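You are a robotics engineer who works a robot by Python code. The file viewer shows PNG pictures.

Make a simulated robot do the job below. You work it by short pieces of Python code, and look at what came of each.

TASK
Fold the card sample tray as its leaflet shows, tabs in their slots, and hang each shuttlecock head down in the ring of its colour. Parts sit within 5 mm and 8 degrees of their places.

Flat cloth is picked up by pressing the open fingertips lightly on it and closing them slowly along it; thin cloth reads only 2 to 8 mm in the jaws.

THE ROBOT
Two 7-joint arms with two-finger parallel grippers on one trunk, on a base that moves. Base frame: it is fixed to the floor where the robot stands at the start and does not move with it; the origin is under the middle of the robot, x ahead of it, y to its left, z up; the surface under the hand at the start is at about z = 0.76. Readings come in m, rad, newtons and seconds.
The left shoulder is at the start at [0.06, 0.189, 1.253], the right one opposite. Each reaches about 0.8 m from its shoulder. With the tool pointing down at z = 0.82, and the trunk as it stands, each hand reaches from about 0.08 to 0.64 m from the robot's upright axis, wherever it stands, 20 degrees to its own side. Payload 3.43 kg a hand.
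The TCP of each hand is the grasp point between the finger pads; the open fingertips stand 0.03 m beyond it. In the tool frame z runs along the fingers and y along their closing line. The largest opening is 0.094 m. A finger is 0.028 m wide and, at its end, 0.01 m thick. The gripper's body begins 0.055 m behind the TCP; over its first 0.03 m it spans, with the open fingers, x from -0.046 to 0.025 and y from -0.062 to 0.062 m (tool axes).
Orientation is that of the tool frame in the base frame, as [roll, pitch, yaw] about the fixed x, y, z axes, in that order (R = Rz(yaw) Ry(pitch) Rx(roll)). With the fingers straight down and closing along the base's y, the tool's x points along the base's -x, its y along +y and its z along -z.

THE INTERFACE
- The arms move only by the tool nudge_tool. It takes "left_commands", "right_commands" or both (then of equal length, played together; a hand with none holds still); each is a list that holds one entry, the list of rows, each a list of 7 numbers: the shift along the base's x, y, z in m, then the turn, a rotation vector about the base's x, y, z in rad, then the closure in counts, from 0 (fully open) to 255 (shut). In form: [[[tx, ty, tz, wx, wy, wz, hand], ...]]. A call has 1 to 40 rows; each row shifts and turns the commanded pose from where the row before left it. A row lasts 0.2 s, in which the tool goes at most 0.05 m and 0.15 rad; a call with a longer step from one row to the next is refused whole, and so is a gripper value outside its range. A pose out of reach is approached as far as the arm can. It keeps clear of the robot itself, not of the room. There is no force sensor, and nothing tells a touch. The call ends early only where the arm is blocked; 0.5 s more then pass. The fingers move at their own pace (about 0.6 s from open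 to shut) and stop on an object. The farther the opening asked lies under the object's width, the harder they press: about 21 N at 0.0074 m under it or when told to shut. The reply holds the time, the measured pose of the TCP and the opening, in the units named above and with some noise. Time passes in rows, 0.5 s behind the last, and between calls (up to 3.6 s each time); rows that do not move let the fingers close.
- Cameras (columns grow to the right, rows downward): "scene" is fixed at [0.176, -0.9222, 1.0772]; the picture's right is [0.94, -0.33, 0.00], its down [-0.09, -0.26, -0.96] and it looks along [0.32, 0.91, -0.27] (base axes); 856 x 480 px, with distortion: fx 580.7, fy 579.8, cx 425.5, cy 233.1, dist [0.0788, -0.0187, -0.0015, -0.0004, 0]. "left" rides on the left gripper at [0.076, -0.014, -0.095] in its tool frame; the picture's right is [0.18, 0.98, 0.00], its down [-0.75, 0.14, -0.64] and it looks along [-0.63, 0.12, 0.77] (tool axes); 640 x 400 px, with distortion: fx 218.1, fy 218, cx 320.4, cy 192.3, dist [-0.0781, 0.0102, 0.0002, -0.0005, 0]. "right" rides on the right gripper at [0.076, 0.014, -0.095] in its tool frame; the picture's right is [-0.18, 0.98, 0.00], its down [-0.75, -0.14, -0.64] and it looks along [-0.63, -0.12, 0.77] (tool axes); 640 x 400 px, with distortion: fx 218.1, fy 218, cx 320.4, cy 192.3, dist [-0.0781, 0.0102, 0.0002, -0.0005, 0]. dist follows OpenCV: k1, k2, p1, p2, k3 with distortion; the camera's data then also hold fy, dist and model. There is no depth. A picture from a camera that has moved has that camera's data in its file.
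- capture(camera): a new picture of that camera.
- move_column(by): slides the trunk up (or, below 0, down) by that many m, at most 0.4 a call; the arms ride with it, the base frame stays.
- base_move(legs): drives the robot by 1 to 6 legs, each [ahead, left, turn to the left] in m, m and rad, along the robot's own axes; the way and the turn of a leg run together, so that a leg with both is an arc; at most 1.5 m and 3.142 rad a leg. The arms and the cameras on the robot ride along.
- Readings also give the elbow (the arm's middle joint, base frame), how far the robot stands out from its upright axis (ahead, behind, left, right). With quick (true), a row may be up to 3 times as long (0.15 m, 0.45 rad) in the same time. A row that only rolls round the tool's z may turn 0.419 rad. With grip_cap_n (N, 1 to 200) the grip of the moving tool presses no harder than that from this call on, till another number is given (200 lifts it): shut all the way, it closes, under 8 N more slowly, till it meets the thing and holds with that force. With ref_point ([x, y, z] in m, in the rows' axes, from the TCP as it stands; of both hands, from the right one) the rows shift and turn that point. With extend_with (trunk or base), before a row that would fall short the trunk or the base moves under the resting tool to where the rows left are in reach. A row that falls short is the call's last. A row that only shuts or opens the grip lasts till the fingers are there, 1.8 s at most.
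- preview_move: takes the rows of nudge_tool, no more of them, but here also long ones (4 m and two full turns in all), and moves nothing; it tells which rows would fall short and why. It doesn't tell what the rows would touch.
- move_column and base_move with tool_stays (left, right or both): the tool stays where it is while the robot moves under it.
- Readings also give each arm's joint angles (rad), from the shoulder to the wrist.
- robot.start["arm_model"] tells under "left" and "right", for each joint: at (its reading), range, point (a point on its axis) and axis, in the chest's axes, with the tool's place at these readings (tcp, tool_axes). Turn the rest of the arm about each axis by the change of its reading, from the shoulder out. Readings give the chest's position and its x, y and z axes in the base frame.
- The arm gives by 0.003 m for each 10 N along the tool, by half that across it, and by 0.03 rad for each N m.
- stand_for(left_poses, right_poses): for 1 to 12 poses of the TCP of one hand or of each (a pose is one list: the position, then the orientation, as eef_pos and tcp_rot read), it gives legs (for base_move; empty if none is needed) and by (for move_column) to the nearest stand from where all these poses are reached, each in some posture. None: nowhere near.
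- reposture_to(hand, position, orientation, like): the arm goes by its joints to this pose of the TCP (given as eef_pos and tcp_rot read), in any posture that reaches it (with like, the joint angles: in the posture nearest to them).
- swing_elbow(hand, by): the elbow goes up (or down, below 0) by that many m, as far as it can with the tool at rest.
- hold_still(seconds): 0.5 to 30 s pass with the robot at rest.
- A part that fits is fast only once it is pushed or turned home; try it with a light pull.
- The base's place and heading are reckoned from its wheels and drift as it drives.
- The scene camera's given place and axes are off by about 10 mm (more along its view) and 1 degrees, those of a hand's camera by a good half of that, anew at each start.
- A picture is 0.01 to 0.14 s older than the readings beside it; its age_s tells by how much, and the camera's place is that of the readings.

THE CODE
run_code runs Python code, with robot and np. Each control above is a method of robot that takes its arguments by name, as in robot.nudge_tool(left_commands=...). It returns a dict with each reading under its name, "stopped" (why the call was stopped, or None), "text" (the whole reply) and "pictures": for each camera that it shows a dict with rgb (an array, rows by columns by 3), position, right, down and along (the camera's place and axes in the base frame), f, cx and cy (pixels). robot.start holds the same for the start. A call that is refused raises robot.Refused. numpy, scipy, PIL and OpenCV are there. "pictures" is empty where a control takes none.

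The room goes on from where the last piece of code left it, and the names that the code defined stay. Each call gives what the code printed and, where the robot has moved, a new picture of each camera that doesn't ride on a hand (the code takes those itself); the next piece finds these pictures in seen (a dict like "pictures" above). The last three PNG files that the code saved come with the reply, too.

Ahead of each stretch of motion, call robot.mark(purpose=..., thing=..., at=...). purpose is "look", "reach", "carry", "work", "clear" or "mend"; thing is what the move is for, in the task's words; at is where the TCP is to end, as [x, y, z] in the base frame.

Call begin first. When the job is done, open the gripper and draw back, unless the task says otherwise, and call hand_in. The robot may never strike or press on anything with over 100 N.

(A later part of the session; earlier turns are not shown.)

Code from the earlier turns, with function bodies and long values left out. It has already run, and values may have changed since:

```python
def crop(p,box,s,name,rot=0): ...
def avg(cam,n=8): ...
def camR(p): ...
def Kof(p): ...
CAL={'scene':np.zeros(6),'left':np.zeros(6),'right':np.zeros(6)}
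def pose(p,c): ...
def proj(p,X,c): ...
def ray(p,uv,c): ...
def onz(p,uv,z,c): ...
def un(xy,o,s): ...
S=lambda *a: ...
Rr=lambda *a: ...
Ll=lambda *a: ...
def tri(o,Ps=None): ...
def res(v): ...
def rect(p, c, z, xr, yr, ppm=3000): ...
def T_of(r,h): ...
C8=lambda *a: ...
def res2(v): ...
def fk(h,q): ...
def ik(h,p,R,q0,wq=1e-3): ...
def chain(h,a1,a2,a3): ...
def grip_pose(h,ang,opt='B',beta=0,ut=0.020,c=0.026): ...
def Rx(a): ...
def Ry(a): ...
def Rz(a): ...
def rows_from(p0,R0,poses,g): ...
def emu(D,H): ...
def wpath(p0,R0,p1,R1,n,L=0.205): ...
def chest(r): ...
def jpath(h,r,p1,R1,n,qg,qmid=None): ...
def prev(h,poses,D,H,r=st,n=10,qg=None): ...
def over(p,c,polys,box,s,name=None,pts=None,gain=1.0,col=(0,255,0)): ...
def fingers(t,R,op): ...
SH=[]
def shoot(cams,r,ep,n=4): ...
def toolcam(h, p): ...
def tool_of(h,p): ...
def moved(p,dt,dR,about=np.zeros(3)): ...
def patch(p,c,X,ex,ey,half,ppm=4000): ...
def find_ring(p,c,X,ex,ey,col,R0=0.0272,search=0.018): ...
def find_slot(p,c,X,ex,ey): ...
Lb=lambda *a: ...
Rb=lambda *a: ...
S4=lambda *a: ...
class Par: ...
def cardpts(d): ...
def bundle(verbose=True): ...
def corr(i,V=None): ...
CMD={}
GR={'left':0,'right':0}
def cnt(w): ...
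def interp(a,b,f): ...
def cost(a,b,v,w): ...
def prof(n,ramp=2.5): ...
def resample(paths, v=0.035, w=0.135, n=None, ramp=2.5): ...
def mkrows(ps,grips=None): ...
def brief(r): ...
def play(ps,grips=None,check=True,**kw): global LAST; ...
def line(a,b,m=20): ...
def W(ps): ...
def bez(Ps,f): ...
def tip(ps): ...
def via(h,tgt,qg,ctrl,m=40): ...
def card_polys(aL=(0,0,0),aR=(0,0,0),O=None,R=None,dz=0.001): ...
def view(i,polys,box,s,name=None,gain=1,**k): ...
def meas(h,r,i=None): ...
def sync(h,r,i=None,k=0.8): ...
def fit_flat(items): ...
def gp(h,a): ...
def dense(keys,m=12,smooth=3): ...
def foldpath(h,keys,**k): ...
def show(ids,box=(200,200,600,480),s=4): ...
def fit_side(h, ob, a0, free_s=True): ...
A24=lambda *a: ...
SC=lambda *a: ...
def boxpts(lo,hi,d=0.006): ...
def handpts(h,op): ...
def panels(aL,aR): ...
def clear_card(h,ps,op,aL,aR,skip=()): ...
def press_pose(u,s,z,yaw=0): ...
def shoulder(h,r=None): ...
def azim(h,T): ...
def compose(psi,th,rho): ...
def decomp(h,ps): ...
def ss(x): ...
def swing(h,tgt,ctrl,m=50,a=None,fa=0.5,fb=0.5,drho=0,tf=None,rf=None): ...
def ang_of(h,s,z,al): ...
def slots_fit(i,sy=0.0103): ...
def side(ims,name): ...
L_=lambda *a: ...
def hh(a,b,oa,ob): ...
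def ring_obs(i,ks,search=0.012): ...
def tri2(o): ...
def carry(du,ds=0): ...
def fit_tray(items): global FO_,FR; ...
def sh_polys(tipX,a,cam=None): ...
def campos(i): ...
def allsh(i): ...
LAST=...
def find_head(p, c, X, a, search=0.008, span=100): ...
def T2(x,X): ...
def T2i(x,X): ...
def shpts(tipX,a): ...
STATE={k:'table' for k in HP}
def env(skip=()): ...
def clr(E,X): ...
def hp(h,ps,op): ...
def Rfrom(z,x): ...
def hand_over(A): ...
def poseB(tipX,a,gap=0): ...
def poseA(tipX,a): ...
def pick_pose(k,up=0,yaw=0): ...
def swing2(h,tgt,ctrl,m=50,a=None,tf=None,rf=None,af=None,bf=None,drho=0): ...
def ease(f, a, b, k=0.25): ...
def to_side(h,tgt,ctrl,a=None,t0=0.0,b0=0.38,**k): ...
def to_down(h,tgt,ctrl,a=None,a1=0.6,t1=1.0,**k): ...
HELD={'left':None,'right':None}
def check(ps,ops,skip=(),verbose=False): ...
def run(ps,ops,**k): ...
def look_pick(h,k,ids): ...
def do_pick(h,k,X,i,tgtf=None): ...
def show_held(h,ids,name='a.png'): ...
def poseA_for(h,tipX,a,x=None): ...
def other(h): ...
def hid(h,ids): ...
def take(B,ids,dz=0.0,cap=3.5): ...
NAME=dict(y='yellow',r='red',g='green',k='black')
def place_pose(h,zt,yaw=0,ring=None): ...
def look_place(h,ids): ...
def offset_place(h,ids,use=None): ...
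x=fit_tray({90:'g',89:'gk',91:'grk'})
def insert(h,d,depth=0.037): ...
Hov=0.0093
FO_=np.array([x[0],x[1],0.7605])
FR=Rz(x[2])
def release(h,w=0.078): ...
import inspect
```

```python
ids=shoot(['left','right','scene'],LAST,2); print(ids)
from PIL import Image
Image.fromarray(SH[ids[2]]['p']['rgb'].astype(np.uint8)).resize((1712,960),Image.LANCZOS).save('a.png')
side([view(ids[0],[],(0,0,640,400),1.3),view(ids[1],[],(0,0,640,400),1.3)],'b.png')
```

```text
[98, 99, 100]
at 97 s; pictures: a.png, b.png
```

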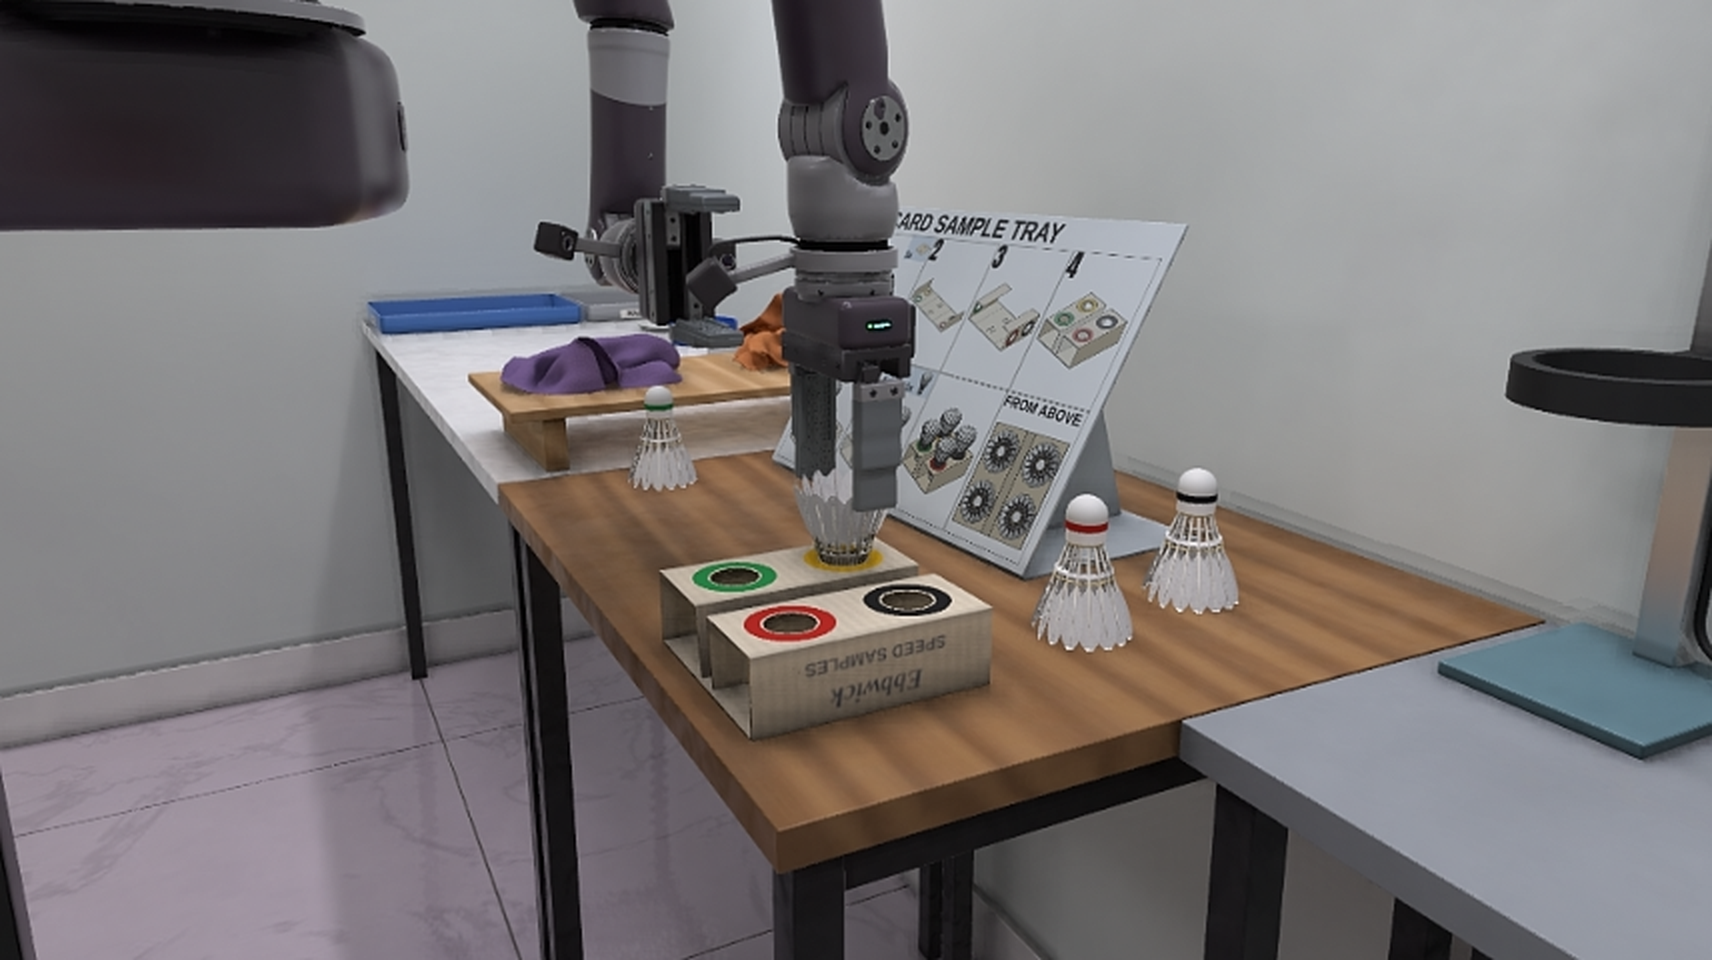

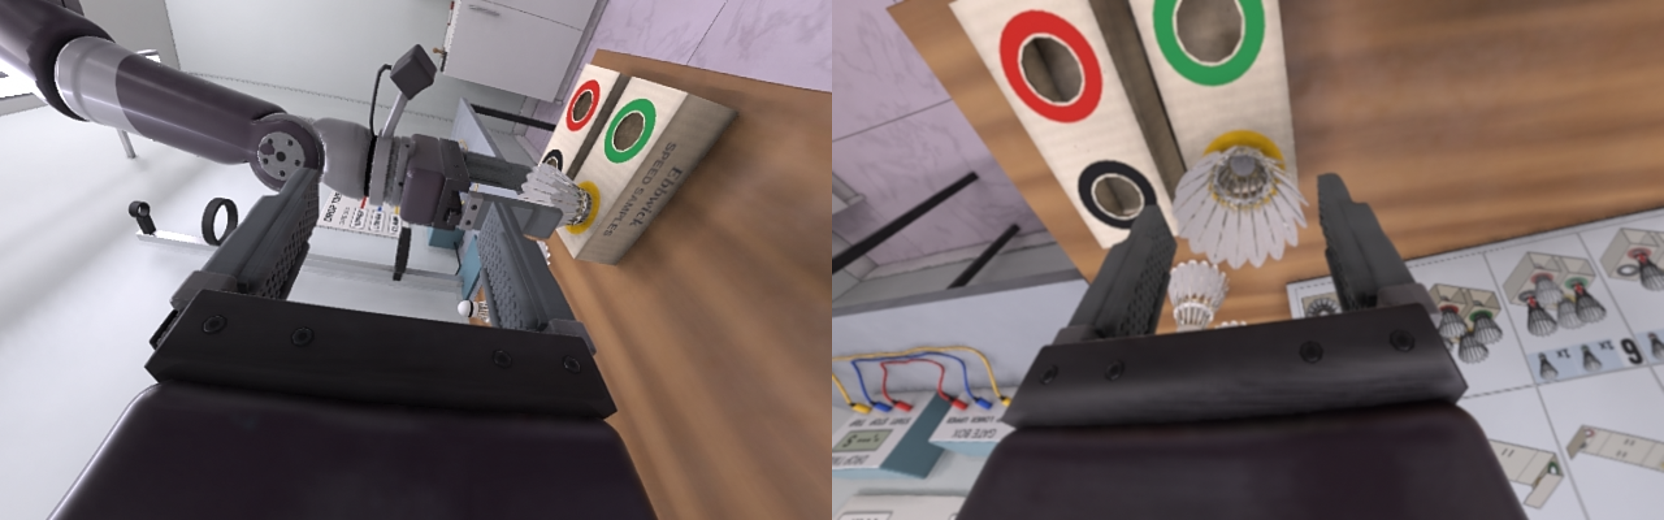

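```python
h='right'; g=pick_pose('r',up=0.042); a=CMD[h]
P=[a[0],a[0]+[0,0,0.04],a[0]+[0,0,0.045]+0.15*(g[0]-a[0]),g[0]+[0,0,0.025]-0.1*(g[0]-a[0]),g[0]]
pth=[(bez(P,f),interp(a,g,f)[1]) for f in np.linspace(0,1,60)]
ps,fr=resample({h:pth},v=0.032)
ops={h:[0.078-0.023*ss((f-0.35)/0.5) for f in fr]}
check(ps,ops,verbose=True)
```

```text
0 [array([0.121, 0.042, 0.109])] 0.066
1 [array([0.131, 0.037, 0.127])] 0.073
2 [array([0.157, 0.022, 0.135])] 0.096
3 [array([0.185, 0.007, 0.135])] 0.117
4 [array([ 0.212, -0.008,  0.131])] 0.133
5 [array([ 0.238, -0.023,  0.124])] 0.15
6 [array([ 0.256, -0.033,  0.116])] 0.164
7 [array([ 0.263, -0.037,  0.109])] 0.17
8 rows {'left': (0.09, 'g', 0), 'right': (0.004, 'y', 0), 'hands': (0.066, 0)}
every row is in reach
at 97 s; pictures: scene
```

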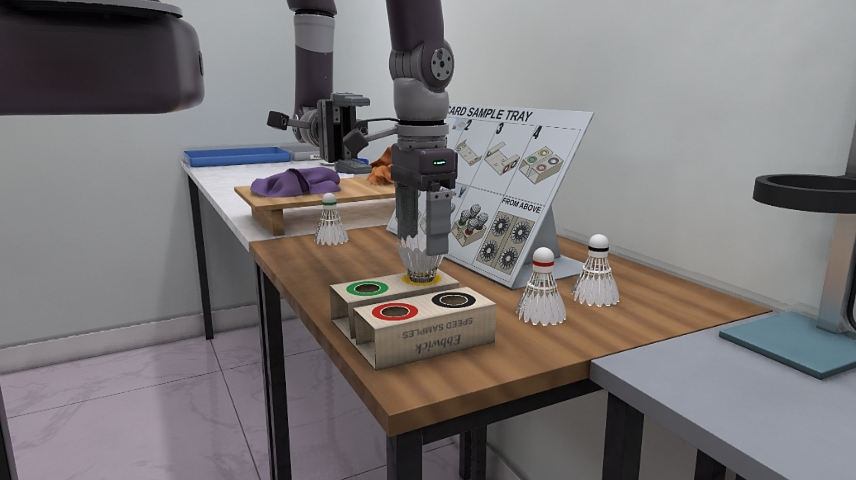

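```python
P=[a[0],a[0]+[0,0,0.035],a[0]+[0,0,0.05],a[0]+[0,0,0.045]+0.15*(g[0]-a[0]),g[0]+[0,0,0.025]-0.15*(g[0]-a[0]),g[0]]
pth=[(bez(P,f),interp(a,g,f)[1]) for f in np.linspace(0,1,60)]
ps,fr=resample({h:pth},v=0.030,ramp=3.0)
ops={h:[0.078-0.023*ss((f-0.45)/0.45) for f in fr]}
if check(ps,ops,verbose=True):
    robot.mark(purpose='reach',thing='red shuttlecock',at=g[0].tolist())
    r=run(ps,ops)
    ids=shoot(['left','right','scene'],r,2); print(ids)
    X=look_pick(h,'r',ids)
```

```text
0 [array([0.121, 0.043, 0.107])] 0.065
1 [array([0.122, 0.042, 0.126])] 0.066
2 [array([0.142, 0.031, 0.14 ])] 0.081
3 [array([0.167, 0.016, 0.139])] 0.106
4 [array([0.193, 0.002, 0.135])] 0.122
5 [array([ 0.218, -0.012,  0.129])] 0.137
6 [array([ 0.242, -0.025,  0.122])] 0.153
7 [array([ 0.257, -0.033,  0.114])] 0.164
8 [array([ 0.263, -0.037,  0.109])] 0.17
9 rows {'left': (0.09, 'g', 0), 'right': (0.005, 'y', 0), 'hands': (0.065, 0)}
every row is in reach
t 98.7 stopped None
  left [ 0.3636 -0.0526  0.9976] err mm [-1.   0.5  2.1] rot err [0.003 0.    0.001] open 0.0857 q [0.328, 1.246, 0.199, 1.777, -1.89, -1.545, 1.494]
  right [ 0.5687 -0.2578  0.9   ] err mm [-0.4 -0.1  0. ] rot err [-0.006  0.     0.   ] open 0.0569 q [-0.099, 1.141, 0.18, 1.204, -0.005, 0.616, 0.103]
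  chest z 1.2362
[101, 102, 103]
head by hand cam [ 0.0001 -0.0004  0.    ] 31  scene [ 0.0001 -0.0001 -0.0001] 48  tool [ 0.0004 -0.0003 -0.0008]
at 99 s; pictures: scene, a.png
```

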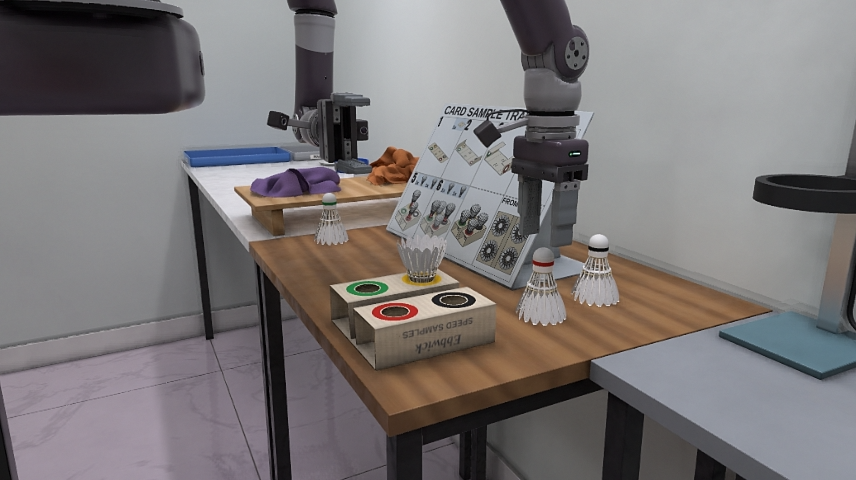

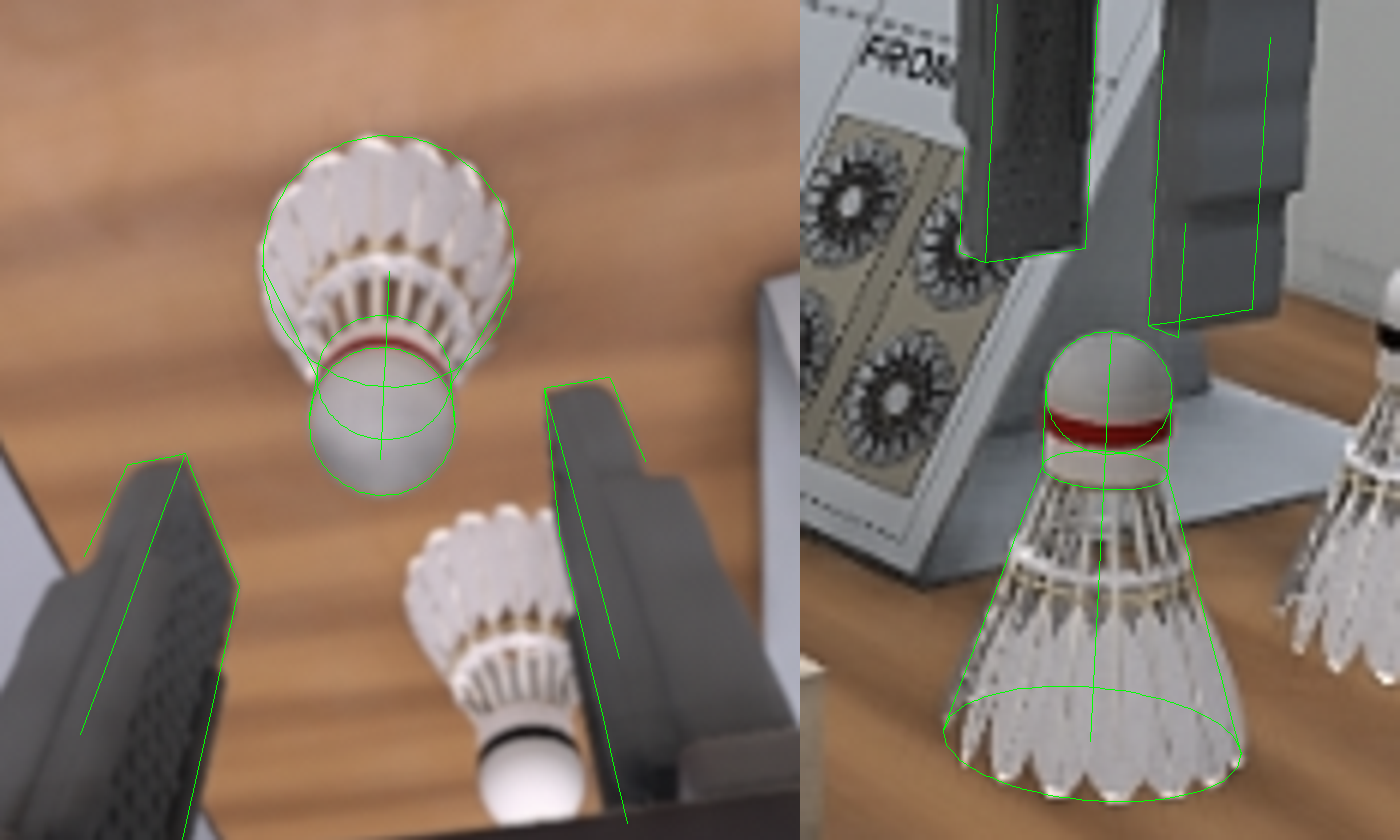

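```python
robot.mark(purpose='reach',thing='red shuttlecock',at=pick_pose('r')[0].tolist())
r,ids=do_pick('right','r',X,ids[1])
```

```text
t 101.2 stopped None
  left [ 0.3636 -0.0526  0.9975] err mm [-1.   0.5  2. ] rot err [ 0.003 -0.002  0.001] open 0.0857 q [0.328, 1.246, 0.199, 1.775, -1.89, -1.545, 1.494]
  right [ 0.5704 -0.2573  0.858 ] err mm [1.6 0.5 0. ] rot err [-0.001  0.005  0.   ] open 0.0279 q [-0.101, 1.264, 0.18, 1.112, 0.0, 0.59, 0.098]
  chest z 1.2362
[104, 105, 106]
tip in tool [-0.0016 -0.0015 -0.0014]
at 101 s; pictures: scene, a.png
```

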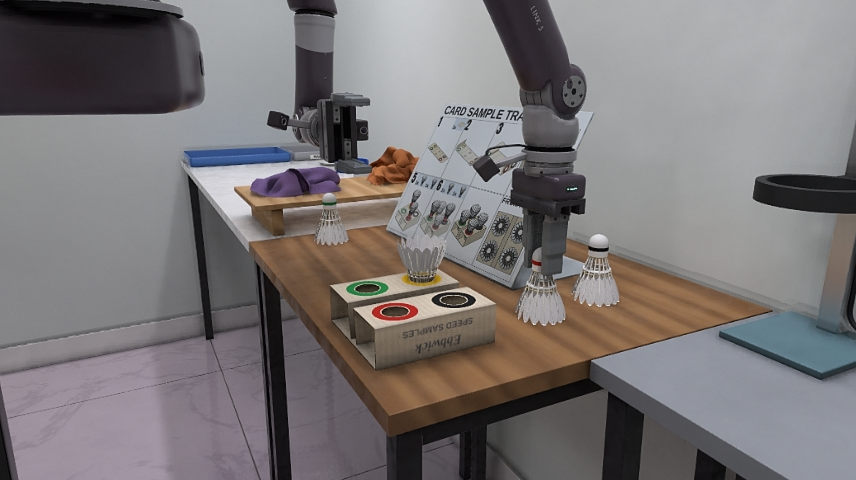

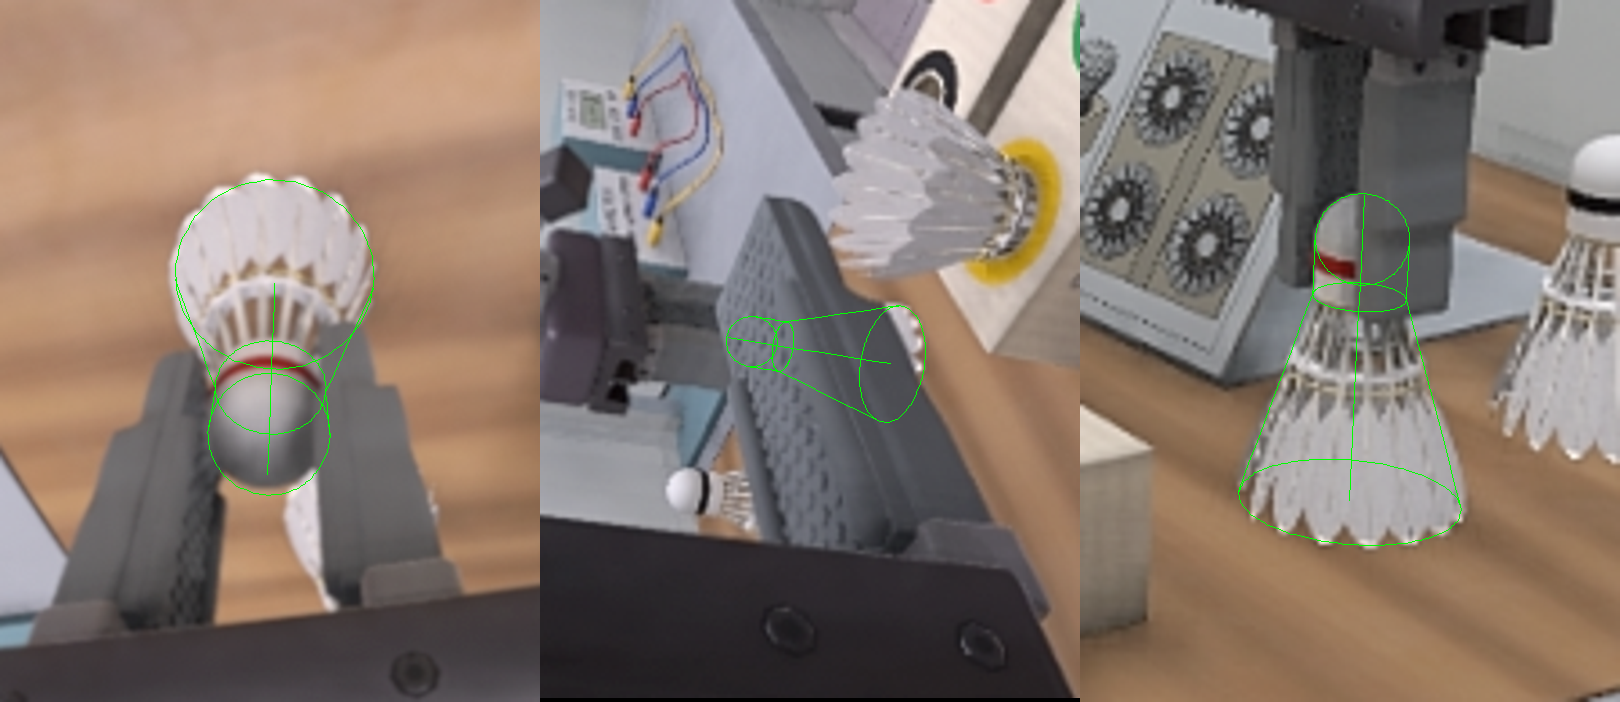

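```python
A='right';B='left'
tl=HELD[A][1].copy(); tl[0]=-0.0005; tl[2]=-0.0008; HELD[A]=('r',tl,np.array([0,0,1.]))
tg=poseA_for(A,*hand_over(A)); print(FR.T@(tg[0]-FO_),decomp(A,tg),decomp(A,CMD[A]))
pth=to_side(A,tg,[L_(0.262,-0.038,0.19),L_(0.13,-0.03,0.235)],t0=0.06,b0=0.35)
ps,fr=resample({A:pth},v=0.03,w=0.14)
ops={A:[0.028]*len(fr)}
check(ps,ops,verbose=True)
```

```text
[0.0845 0.0368 0.235 ] (np.float64(97.2275286311782), np.float64(90.0), np.float64(90.0)) (np.float64(12.66825830624561), np.float64(0.0), np.float64(5.440729675067399))
0 [array([ 0.262, -0.037,  0.077])] 0.169
1 [array([ 0.26 , -0.037,  0.097])] 0.169
2 [array([ 0.254, -0.036,  0.116])] 0.166
3 [array([ 0.247, -0.036,  0.134])] 0.16
4 [array([ 0.238, -0.034,  0.15 ])] 0.156
5 [array([ 0.227, -0.032,  0.164])] 0.156
6 [array([ 0.215, -0.029,  0.177])] 0.155
7 [array([ 0.203, -0.026,  0.188])] 0.157
8 [array([ 0.192, -0.022,  0.196])] 0.159
9 [array([ 0.183, -0.019,  0.202])] 0.163
10 [array([ 0.173, -0.015,  0.208])] 0.162
11 [array([ 0.163, -0.01 ,  0.213])] 0.144
12 [array([ 0.153, -0.005,  0.218])] 0.127
13 [array([0.144, 0.001, 0.222])] 0.111
14 [array([0.135, 0.007, 0.225])] 0.096
15 [array([0.127, 0.013, 0.228])] 0.084
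16 [array([0.119, 0.02 , 0.23 ])] 0.074
17 [array([0.112, 0.027, 0.231])] 0.066
18 [array([0.104, 0.036, 0.233])] 0.06
19 [array([0.096, 0.047, 0.234])] 0.048
20 [array([0.088, 0.059, 0.235])] 0.037
21 [array([0.085, 0.067, 0.235])] 0.03
22 rows {'left': (0.09, 'g', 0), 'right load': (0.01, 'table', 0), 'right': (0.077, 'table', 0), 'hands': (0.03, 21)}
every row is in reach
at 101 s; pictures: scene
```

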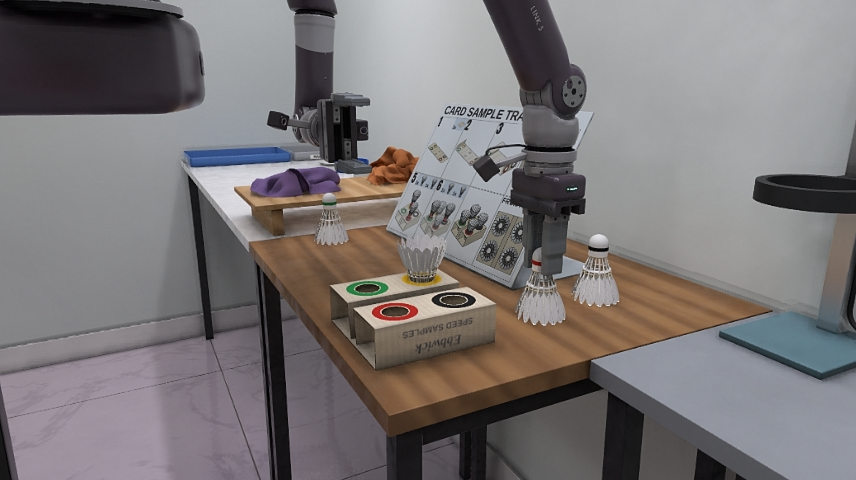

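```python
def clear_list(ps,ops,skip=()):
    E=env(skip)
    for h in ps:
        res={}
        seq=[CMD[h]]+list(ps[h])
        for j in range(len(ps[h])):
            for f in (0.5,1.0):
                P_=interp(seq[j],seq[j+1],f); X=hp(h,P_,ops[h][j])
                S_=shpts(P_[0]+P_[1]@HELD[h][1],P_[1]@HELD[h][2]) if HELD[h] else None
                for k,T_ in E.items():
                    res[('hand',k)]=min(res.get(('hand',k),(9,)),(round(float(T_.query(X)[0].min()),3),j))
                    if S_ is not None: res[('load',k)]=min(res.get(('load',k),(9,)),(round(float(T_.query(S_)[0].min()),3),j))
        print(h,{k:v for k,v in res.items() if v[0]<0.08})
clear_list(ps,ops)
```

```text
right {('load', 'tray'): (0.069, 0), ('load', 'leaflet'): (0.072, 0), ('load', 'y'): (0.064, 12), ('load', 'k'): (0.047, 0)}
at 101 s; pictures: none, as the robot has not moved
```

```python
robot.mark(purpose='carry',thing='red shuttlecock',at=tg[0].tolist())
r=play(ps)
ids=shoot(['left','right','scene'],r,2); print(ids)
show_held(A,ids)
```

```text
t 106.0 stopped None
  left [ 0.3634 -0.0527  0.9974] err mm [-1.2  0.4  1.9] rot err [0.003 0.    0.001] open 0.0857 q [0.328, 1.257, 0.199, 1.766, -1.89, -1.543, 1.492]
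  right [ 0.3847 -0.2053  0.993 ] err mm [ 1.6  2.  -2.5] rot err [-0.002 -0.001  0.002] open 0.0279 q [0.255, 1.117, 0.501, 1.569, -1.831, -1.559, 1.524]
  chest z 1.2391
[107, 108, 109]
at 106 s; pictures: scene, a.png
```

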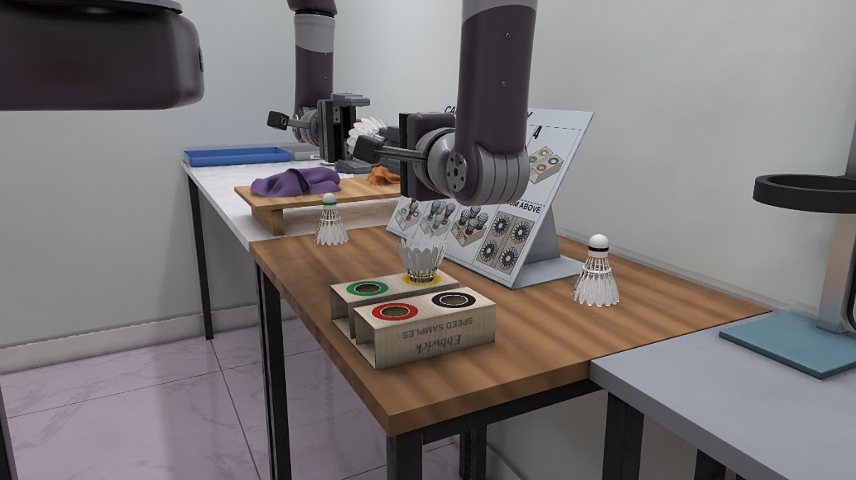

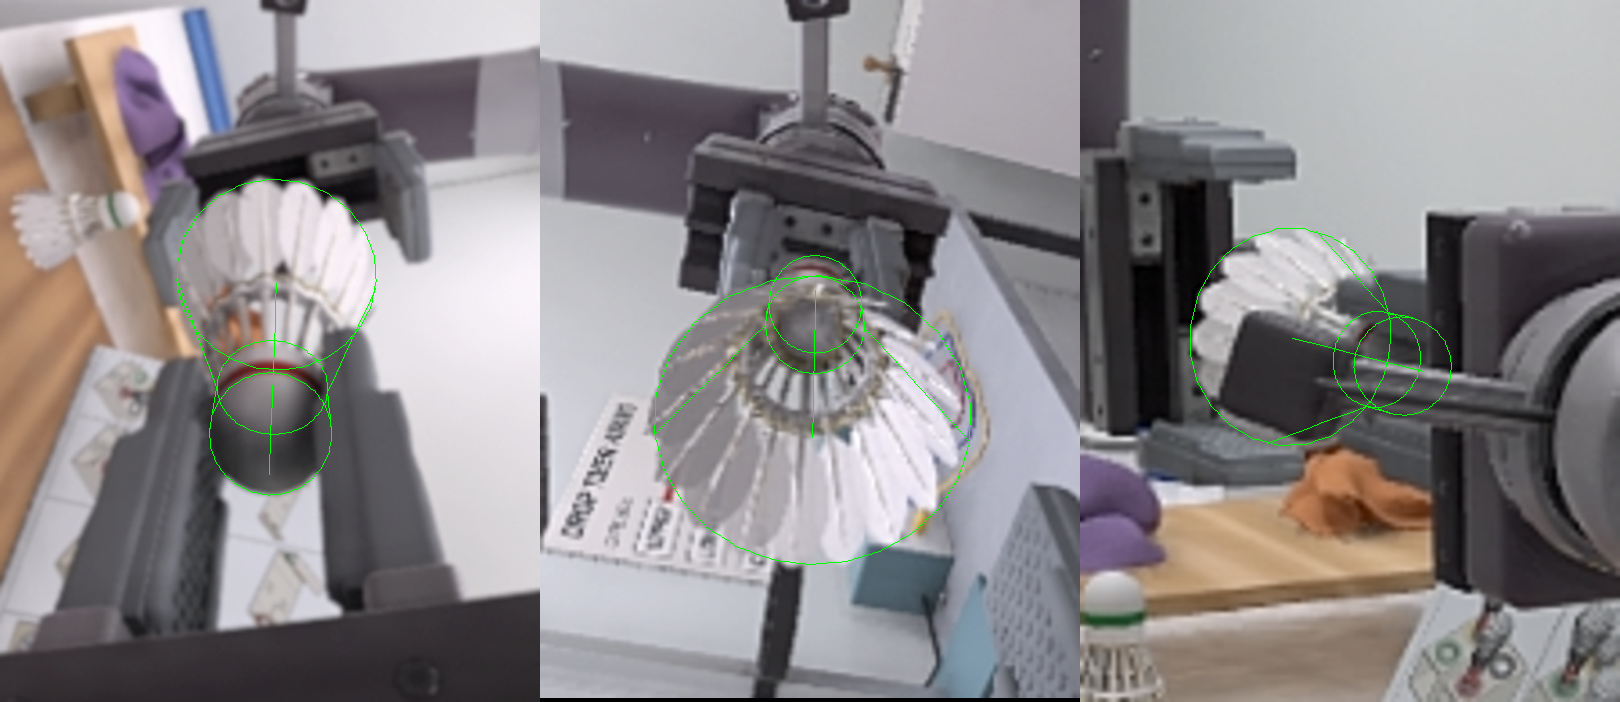

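```python
r,ids=take('left',ids)
```

```text
move [ 0.0006 -0.0404 -0.0047]
t 109.0 stopped None
  left [ 0.3708 -0.0917  0.9926] err mm [0.5 1.3 1.8] rot err [-0.003  0.001  0.003] open 0.0666 q [0.208, 1.269, 0.218, 1.766, -1.77, -1.553, 1.463]
  right [ 0.3841 -0.2057  0.9917] err mm [ 1.   1.6 -3.8] rot err [-0.002  0.005  0.002] open 0.0279 q [0.257, 1.117, 0.499, 1.569, -1.831, -1.557, 1.532]
  chest z 1.2391
[110, 111, 112]
in B ('r', array([ 0.0026, -0.0011,  0.1167]), array([-0.0062, -0.0006, -1.    ]))
at 109 s; pictures: scene, a.png
```

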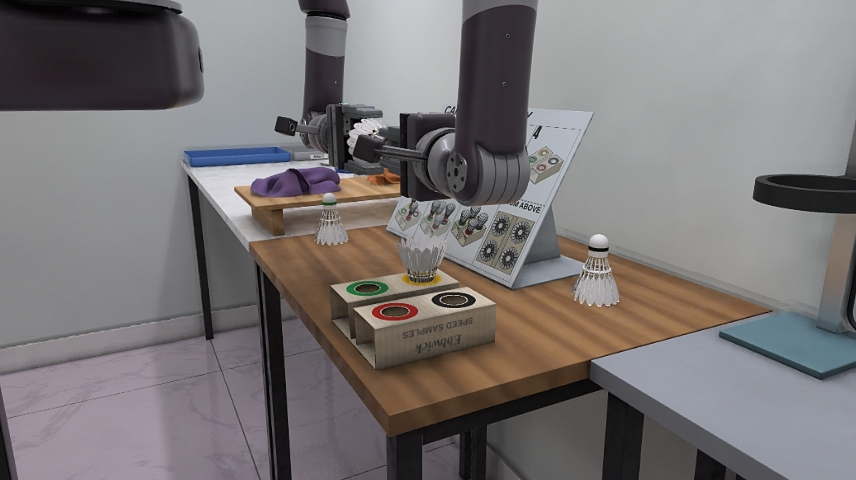

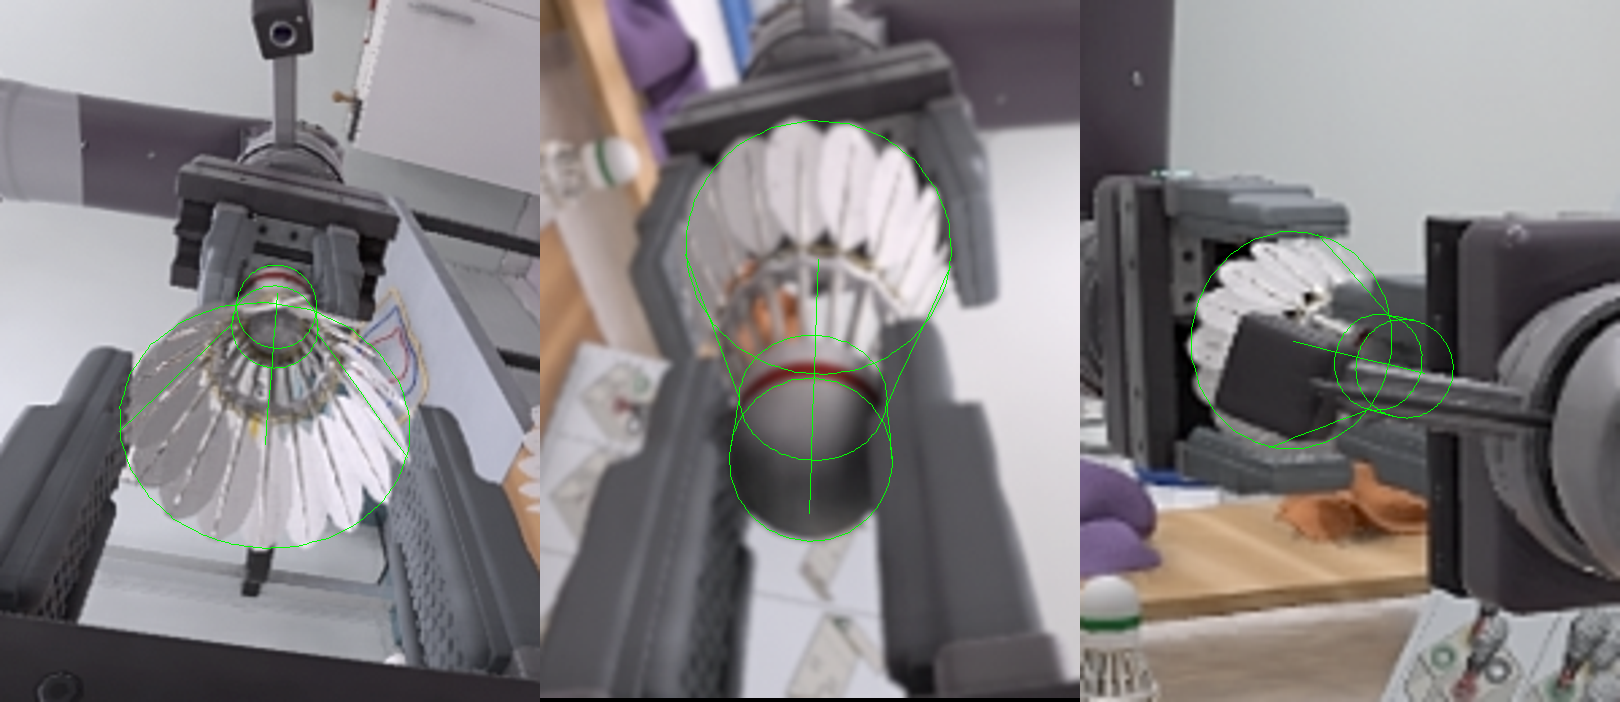

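```python
p=corr(ids[2]); c=CAL['scene']
for uv in [(720,333),(821,377),(772,312),(590,360),(850,333)]:
    X_=onz(p,[uv],0.76,c)[0]; print(uv,X_.round(3),(FR.T@(X_-FO_)).round(3))
for z in (0.9,0.95,1.0):
    X_=onz(p,[(754,180)],z,c)[0]; print('ring edge',z,X_.round(3),(FR.T@(X_-FO_)).round(3))
HELD['left']=('r',np.array([0.002,0.0,0.1160]),np.array([-0.006,0,-1.]))
held_r=HELD['right']; HELD['right']=None
parkR=(L_(0.085,-0.165,0.235),poseB(*hand_over('left'),0.04)[1])
print(FR.T@(poseB(*hand_over('left'),0.04)[0]-FO_), FR.T@parkR[1], FR.T@CMD['right'][1])
psR,frR=resample({'right':line(CMD['right'],parkR)},v=0.035)
print(len(frR)); print(robot.preview_move(**mkrows(psR))['text'])
tgL=place_pose('left',0.010,yaw=0); print(decomp('left',tgL),decomp('left',CMD['left']))
pth=to_down('left',tgL,[L_(0.10,0.085,0.232),L_(0.04,-0.0437,0.21)],t1=0.95)
psL,frL=resample({'left':pth},v=0.03,w=0.14); print(len(frL)); print(robot.preview_move(**mkrows(psL))['text'])
```

```text
(720, 333) [ 0.754 -0.383  0.76 ] [ 0.43  -0.184 -0.   ]
(821, 377) [ 0.766 -0.504  0.76 ] [ 0.427 -0.305 -0.   ]
(772, 312) [ 0.874 -0.353  0.76 ] [ 0.553 -0.169 -0.   ]
(590, 360) [ 0.556 -0.392  0.76 ] [ 0.233 -0.168 -0.   ]
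(850, 333) [ 0.905 -0.434  0.76 ] [ 0.574 -0.254 -0.   ]
ring edge 0.9 [ 1.042 -0.149  0.9  ] [0.746 0.012 0.14 ]
ring edge 0.95 [ 0.799 -0.36   0.95 ] [ 0.478 -0.167  0.19 ]
ring edge 1.0 [ 0.556 -0.57   1.   ] [ 0.211 -0.345  0.24 ]
[ 0.085 -0.02   0.235] [[-1.  0. -0.]
 [ 0.  0.  1.]
 [ 0.  1.  0.]] [[-1.  0.  0.]
 [ 0. -0.  1.]
 [-0.  1. -0.]]
8
every row is in reach
(np.float64(-44.37730503956039), np.float64(0.21350879915221896), np.float64(-51.604023305587035)) (np.float64(-82.6685194801594), np.float64(90.09218106215506), np.float64(-90.00016724446323))
17
left hand would fall short: row 17 (row 17: the arm would meet the other arm; short by 0.009 m and 0.017 rad; the last pose is in reach with the trunk moved by -0.05 m; with extend_with the robot looks for a place from which the rows are in reach)
at 109 s; pictures: scene
```

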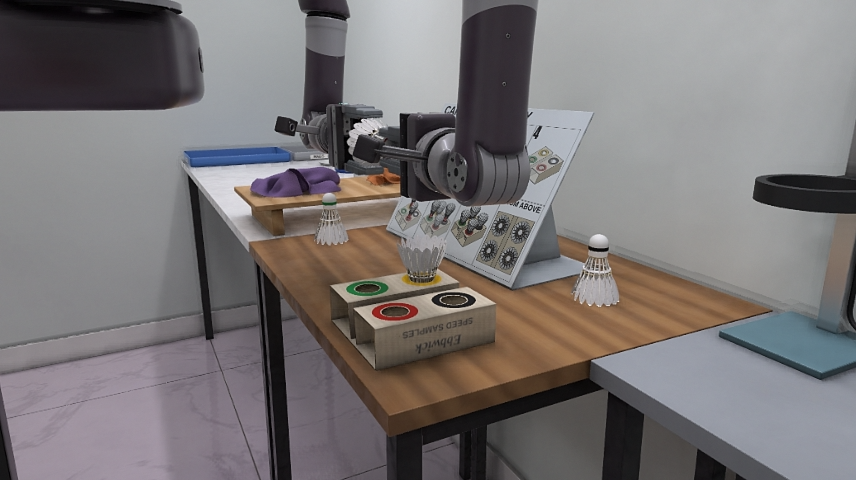

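```python
ps={'right':[CMD['right']]+psR['right']}
ops={'right':[0.045]+[0.055+0.031*ss(f*1.3) for f in frR]}
if check(ps,ops):
    robot.mark(purpose='clear',thing='red shuttlecock',at=parkR[0].tolist())
    r=run(ps,ops)
    ids=shoot(['left','right','scene'],r,2); print(ids)
    show_held('left',ids)
    pth=to_down('left',tgL,[L_(0.10,0.085,0.232),L_(0.04,-0.0437,0.21)],t1=0.95)
    psL,frL=resample({'left':pth},v=0.03,w=0.14); opsL={'left':[0.067]*len(frL)}
    check(psL,opsL,verbose=True); clear_list(psL,opsL)
```

```text
9 rows {'left load': (0.104, 'y', 0), 'left': (0.1, 'g', 0), 'right': (0.082, 'y', 2), 'hands': (0.004, 0)}
every row is in reach
t 111.9 stopped None
  left [ 0.3705 -0.0931  0.9911] err mm [ 0.2 -0.1  0.3] rot err [-0.001  0.001  0.003] open 0.0666 q [0.206, 1.269, 0.218, 1.765, -1.77, -1.553, 1.464]
  right [ 0.4096 -0.4078  0.9953] err mm [ 0.6 -0.4 -0.2] rot err [ 0.003  0.005 -0.003] open 0.0918 q [0.74, 1.288, 0.305, 1.253, -2.286, -1.77, 1.794]
  chest z 1.2385
[113, 114, 115]
0 [array([0.088, 0.117, 0.23 ])] 0.17
1 [array([0.088, 0.108, 0.23 ])] 0.16
2 [array([0.088, 0.097, 0.229])] 0.15
3 [array([0.086, 0.086, 0.228])] 0.141
4 [array([0.083, 0.073, 0.226])] 0.131
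5 [array([0.08 , 0.06 , 0.223])] 0.122
6 [array([0.075, 0.045, 0.219])] 0.113
7 [array([0.07 , 0.03 , 0.214])] 0.104
8 [array([0.065, 0.017, 0.21 ])] 0.098
9 [array([0.061, 0.004, 0.204])] 0.093
10 [array([ 0.056, -0.007,  0.198])] 0.09
11 [array([ 0.052, -0.018,  0.191])] 0.081
12 [array([ 0.048, -0.027,  0.183])] 0.068
13 [array([ 0.045, -0.035,  0.174])] 0.059
14 [array([ 0.043, -0.04 ,  0.164])] 0.05
15 [array([ 0.042, -0.043,  0.156])] 0.044
16 [array([ 0.041, -0.044,  0.147])] 0.043
17 rows {'left load': (0.01, 'tray', 16), 'left': (0.059, 'y', 16), 'right': (0.142, 'tray', 0), 'hands': (0.043, 16)}
every row is in reach
left {('load', 'tray'): (0.01, 16), ('hand', 'y'): (0.059, 16), ('load', 'y'): (0.051, 9)}
at 112 s; pictures: scene, a.png
```

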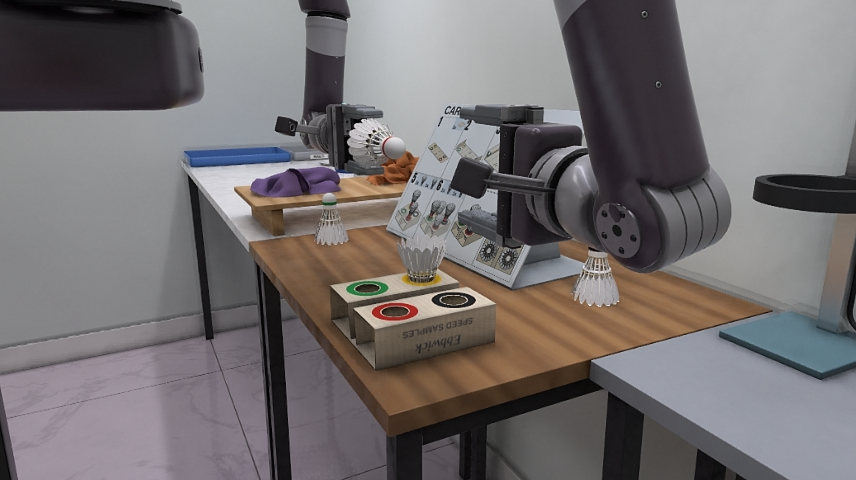

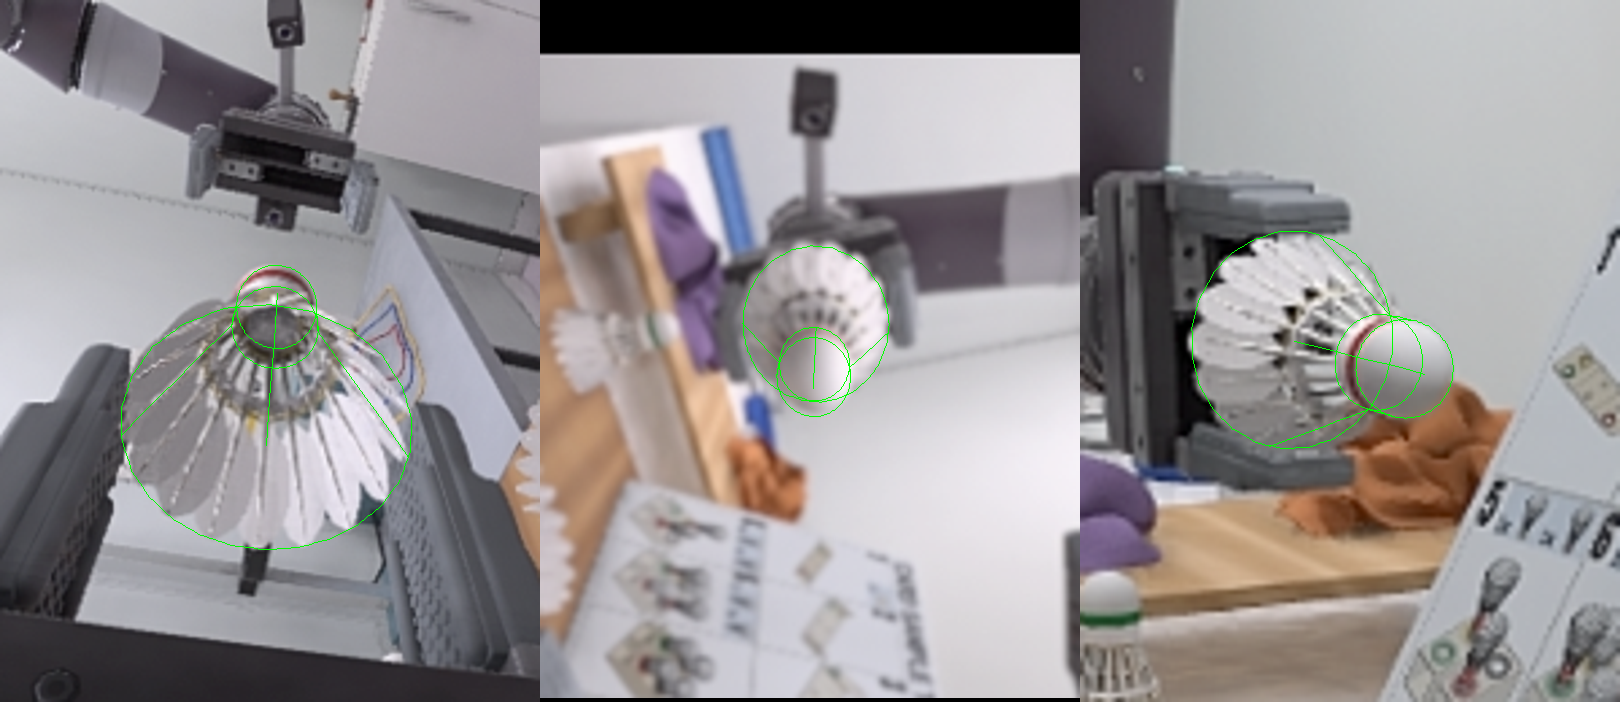

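```python
robot.mark(purpose='carry',thing='red shuttlecock',at=tgL[0].tolist())
r=play(psL); Hov=0.010
ids=shoot(['left','right','scene'],r,2); print(ids)
look_place('left',ids); ro,T,a=offset_place('left',ids)
```

```text
t 116.3 stopped None
  left [ 0.3512 -0.2946  0.9396] err mm [ 0.8 -2.   2.1] rot err [ 0.001 -0.001  0.003] open 0.0666 q [-0.902, 1.018, -0.021, 1.726, -0.017, 0.414, 0.922]
  right [ 0.4096 -0.4076  0.9949] err mm [ 0.6 -0.2 -0.6] rot err [ 0.002  0.002 -0.003] open 0.087 q [0.737, 1.286, 0.307, 1.255, -2.286, -1.766, 1.791]
  chest z 1.2381
[116, 117, 118]
tip model [-0.0006 -0.0011  0.0104] axis [ 0.0001 -0.0034  1.    ]
left ring [-0.0002 -0.0007  0.    ] 0.027 0.65 0.08
right ring [-0.0007  0.0011  0.    ] 0.0271 0.9 0.12
scene ring [ 0.0005 -0.0006  0.    ] 0.0271 0.92 0.18
at 116 s; pictures: scene, a.png, b.png
```

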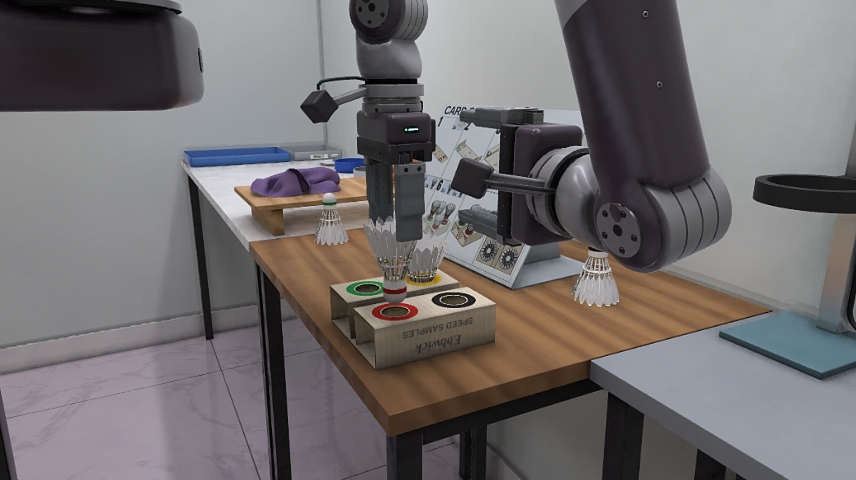

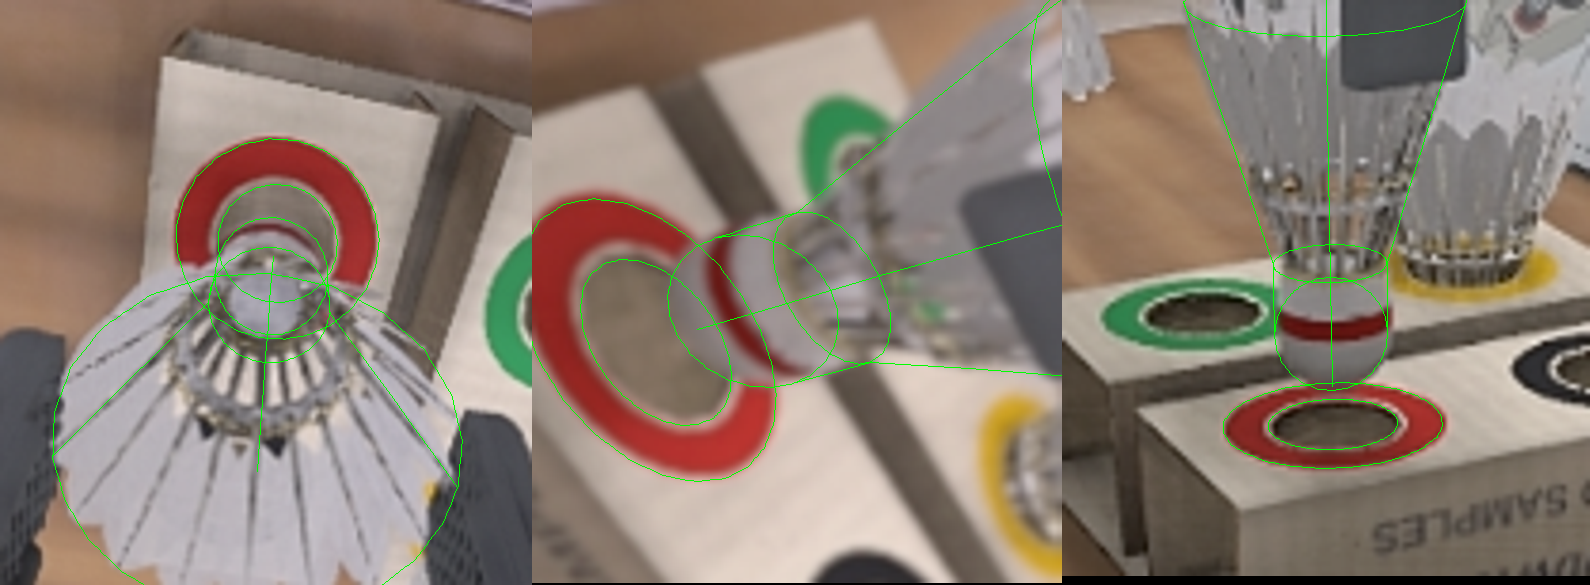

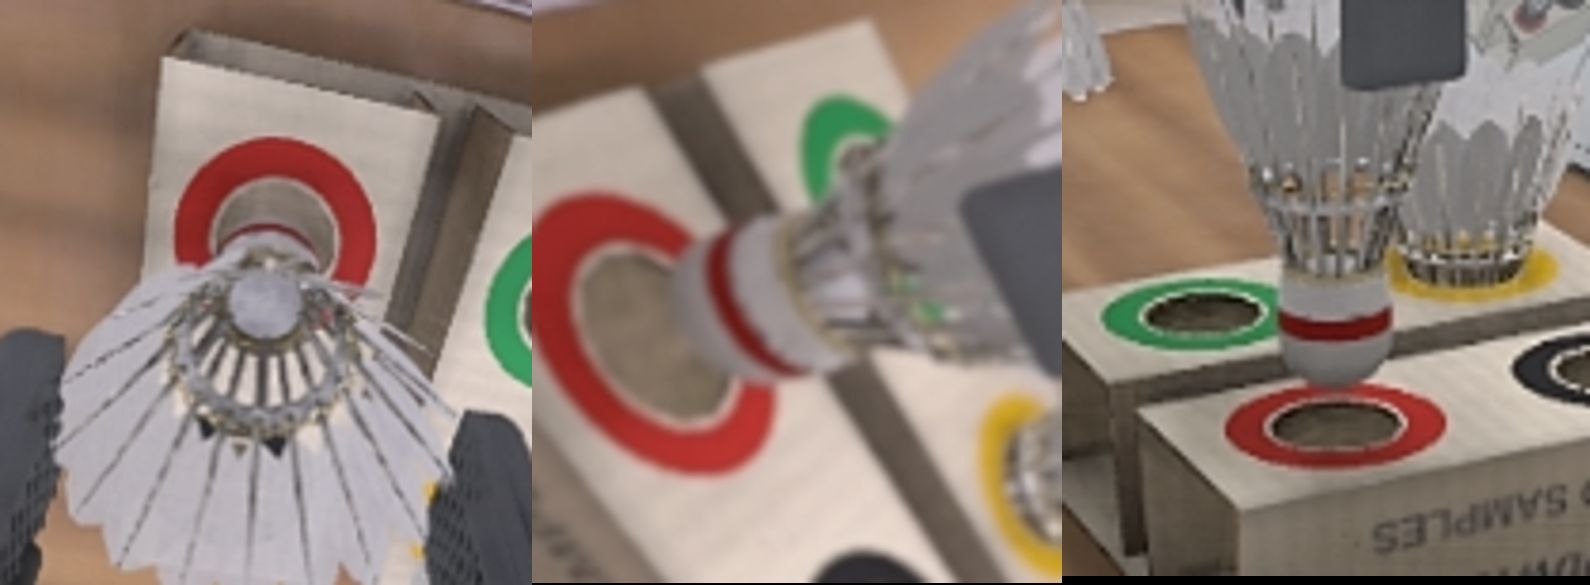

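```python
robot.mark(purpose='carry',thing='red shuttlecock',at=(CMD['left'][0]-[0,0,0.052]).tolist())
r,ids=insert('left',(0.0002,0.0004),depth=0.0415)
```

```text
t 118.6 stopped None
  left [ 0.3511 -0.2928  0.8876] err mm [ 0.6 -0.6  1.6] rot err [ 0.001 -0.001  0.003] open 0.0666 q [-0.897, 1.143, 0.014, 1.641, -0.021, 0.34, 0.922]
  right [ 0.4099 -0.4077  0.9948] err mm [ 0.9 -0.3 -0.7] rot err [ 0.003  0.003 -0.005] open 0.0861 q [0.737, 1.288, 0.307, 1.253, -2.285, -1.768, 1.792]
  chest z 1.2381
[119, 120, 121]
tip model [ 0.0018  0.0003 -0.0415] axis [-0.001  -0.0029  1.    ]
at 119 s; pictures: scene, a.png, b.png
```

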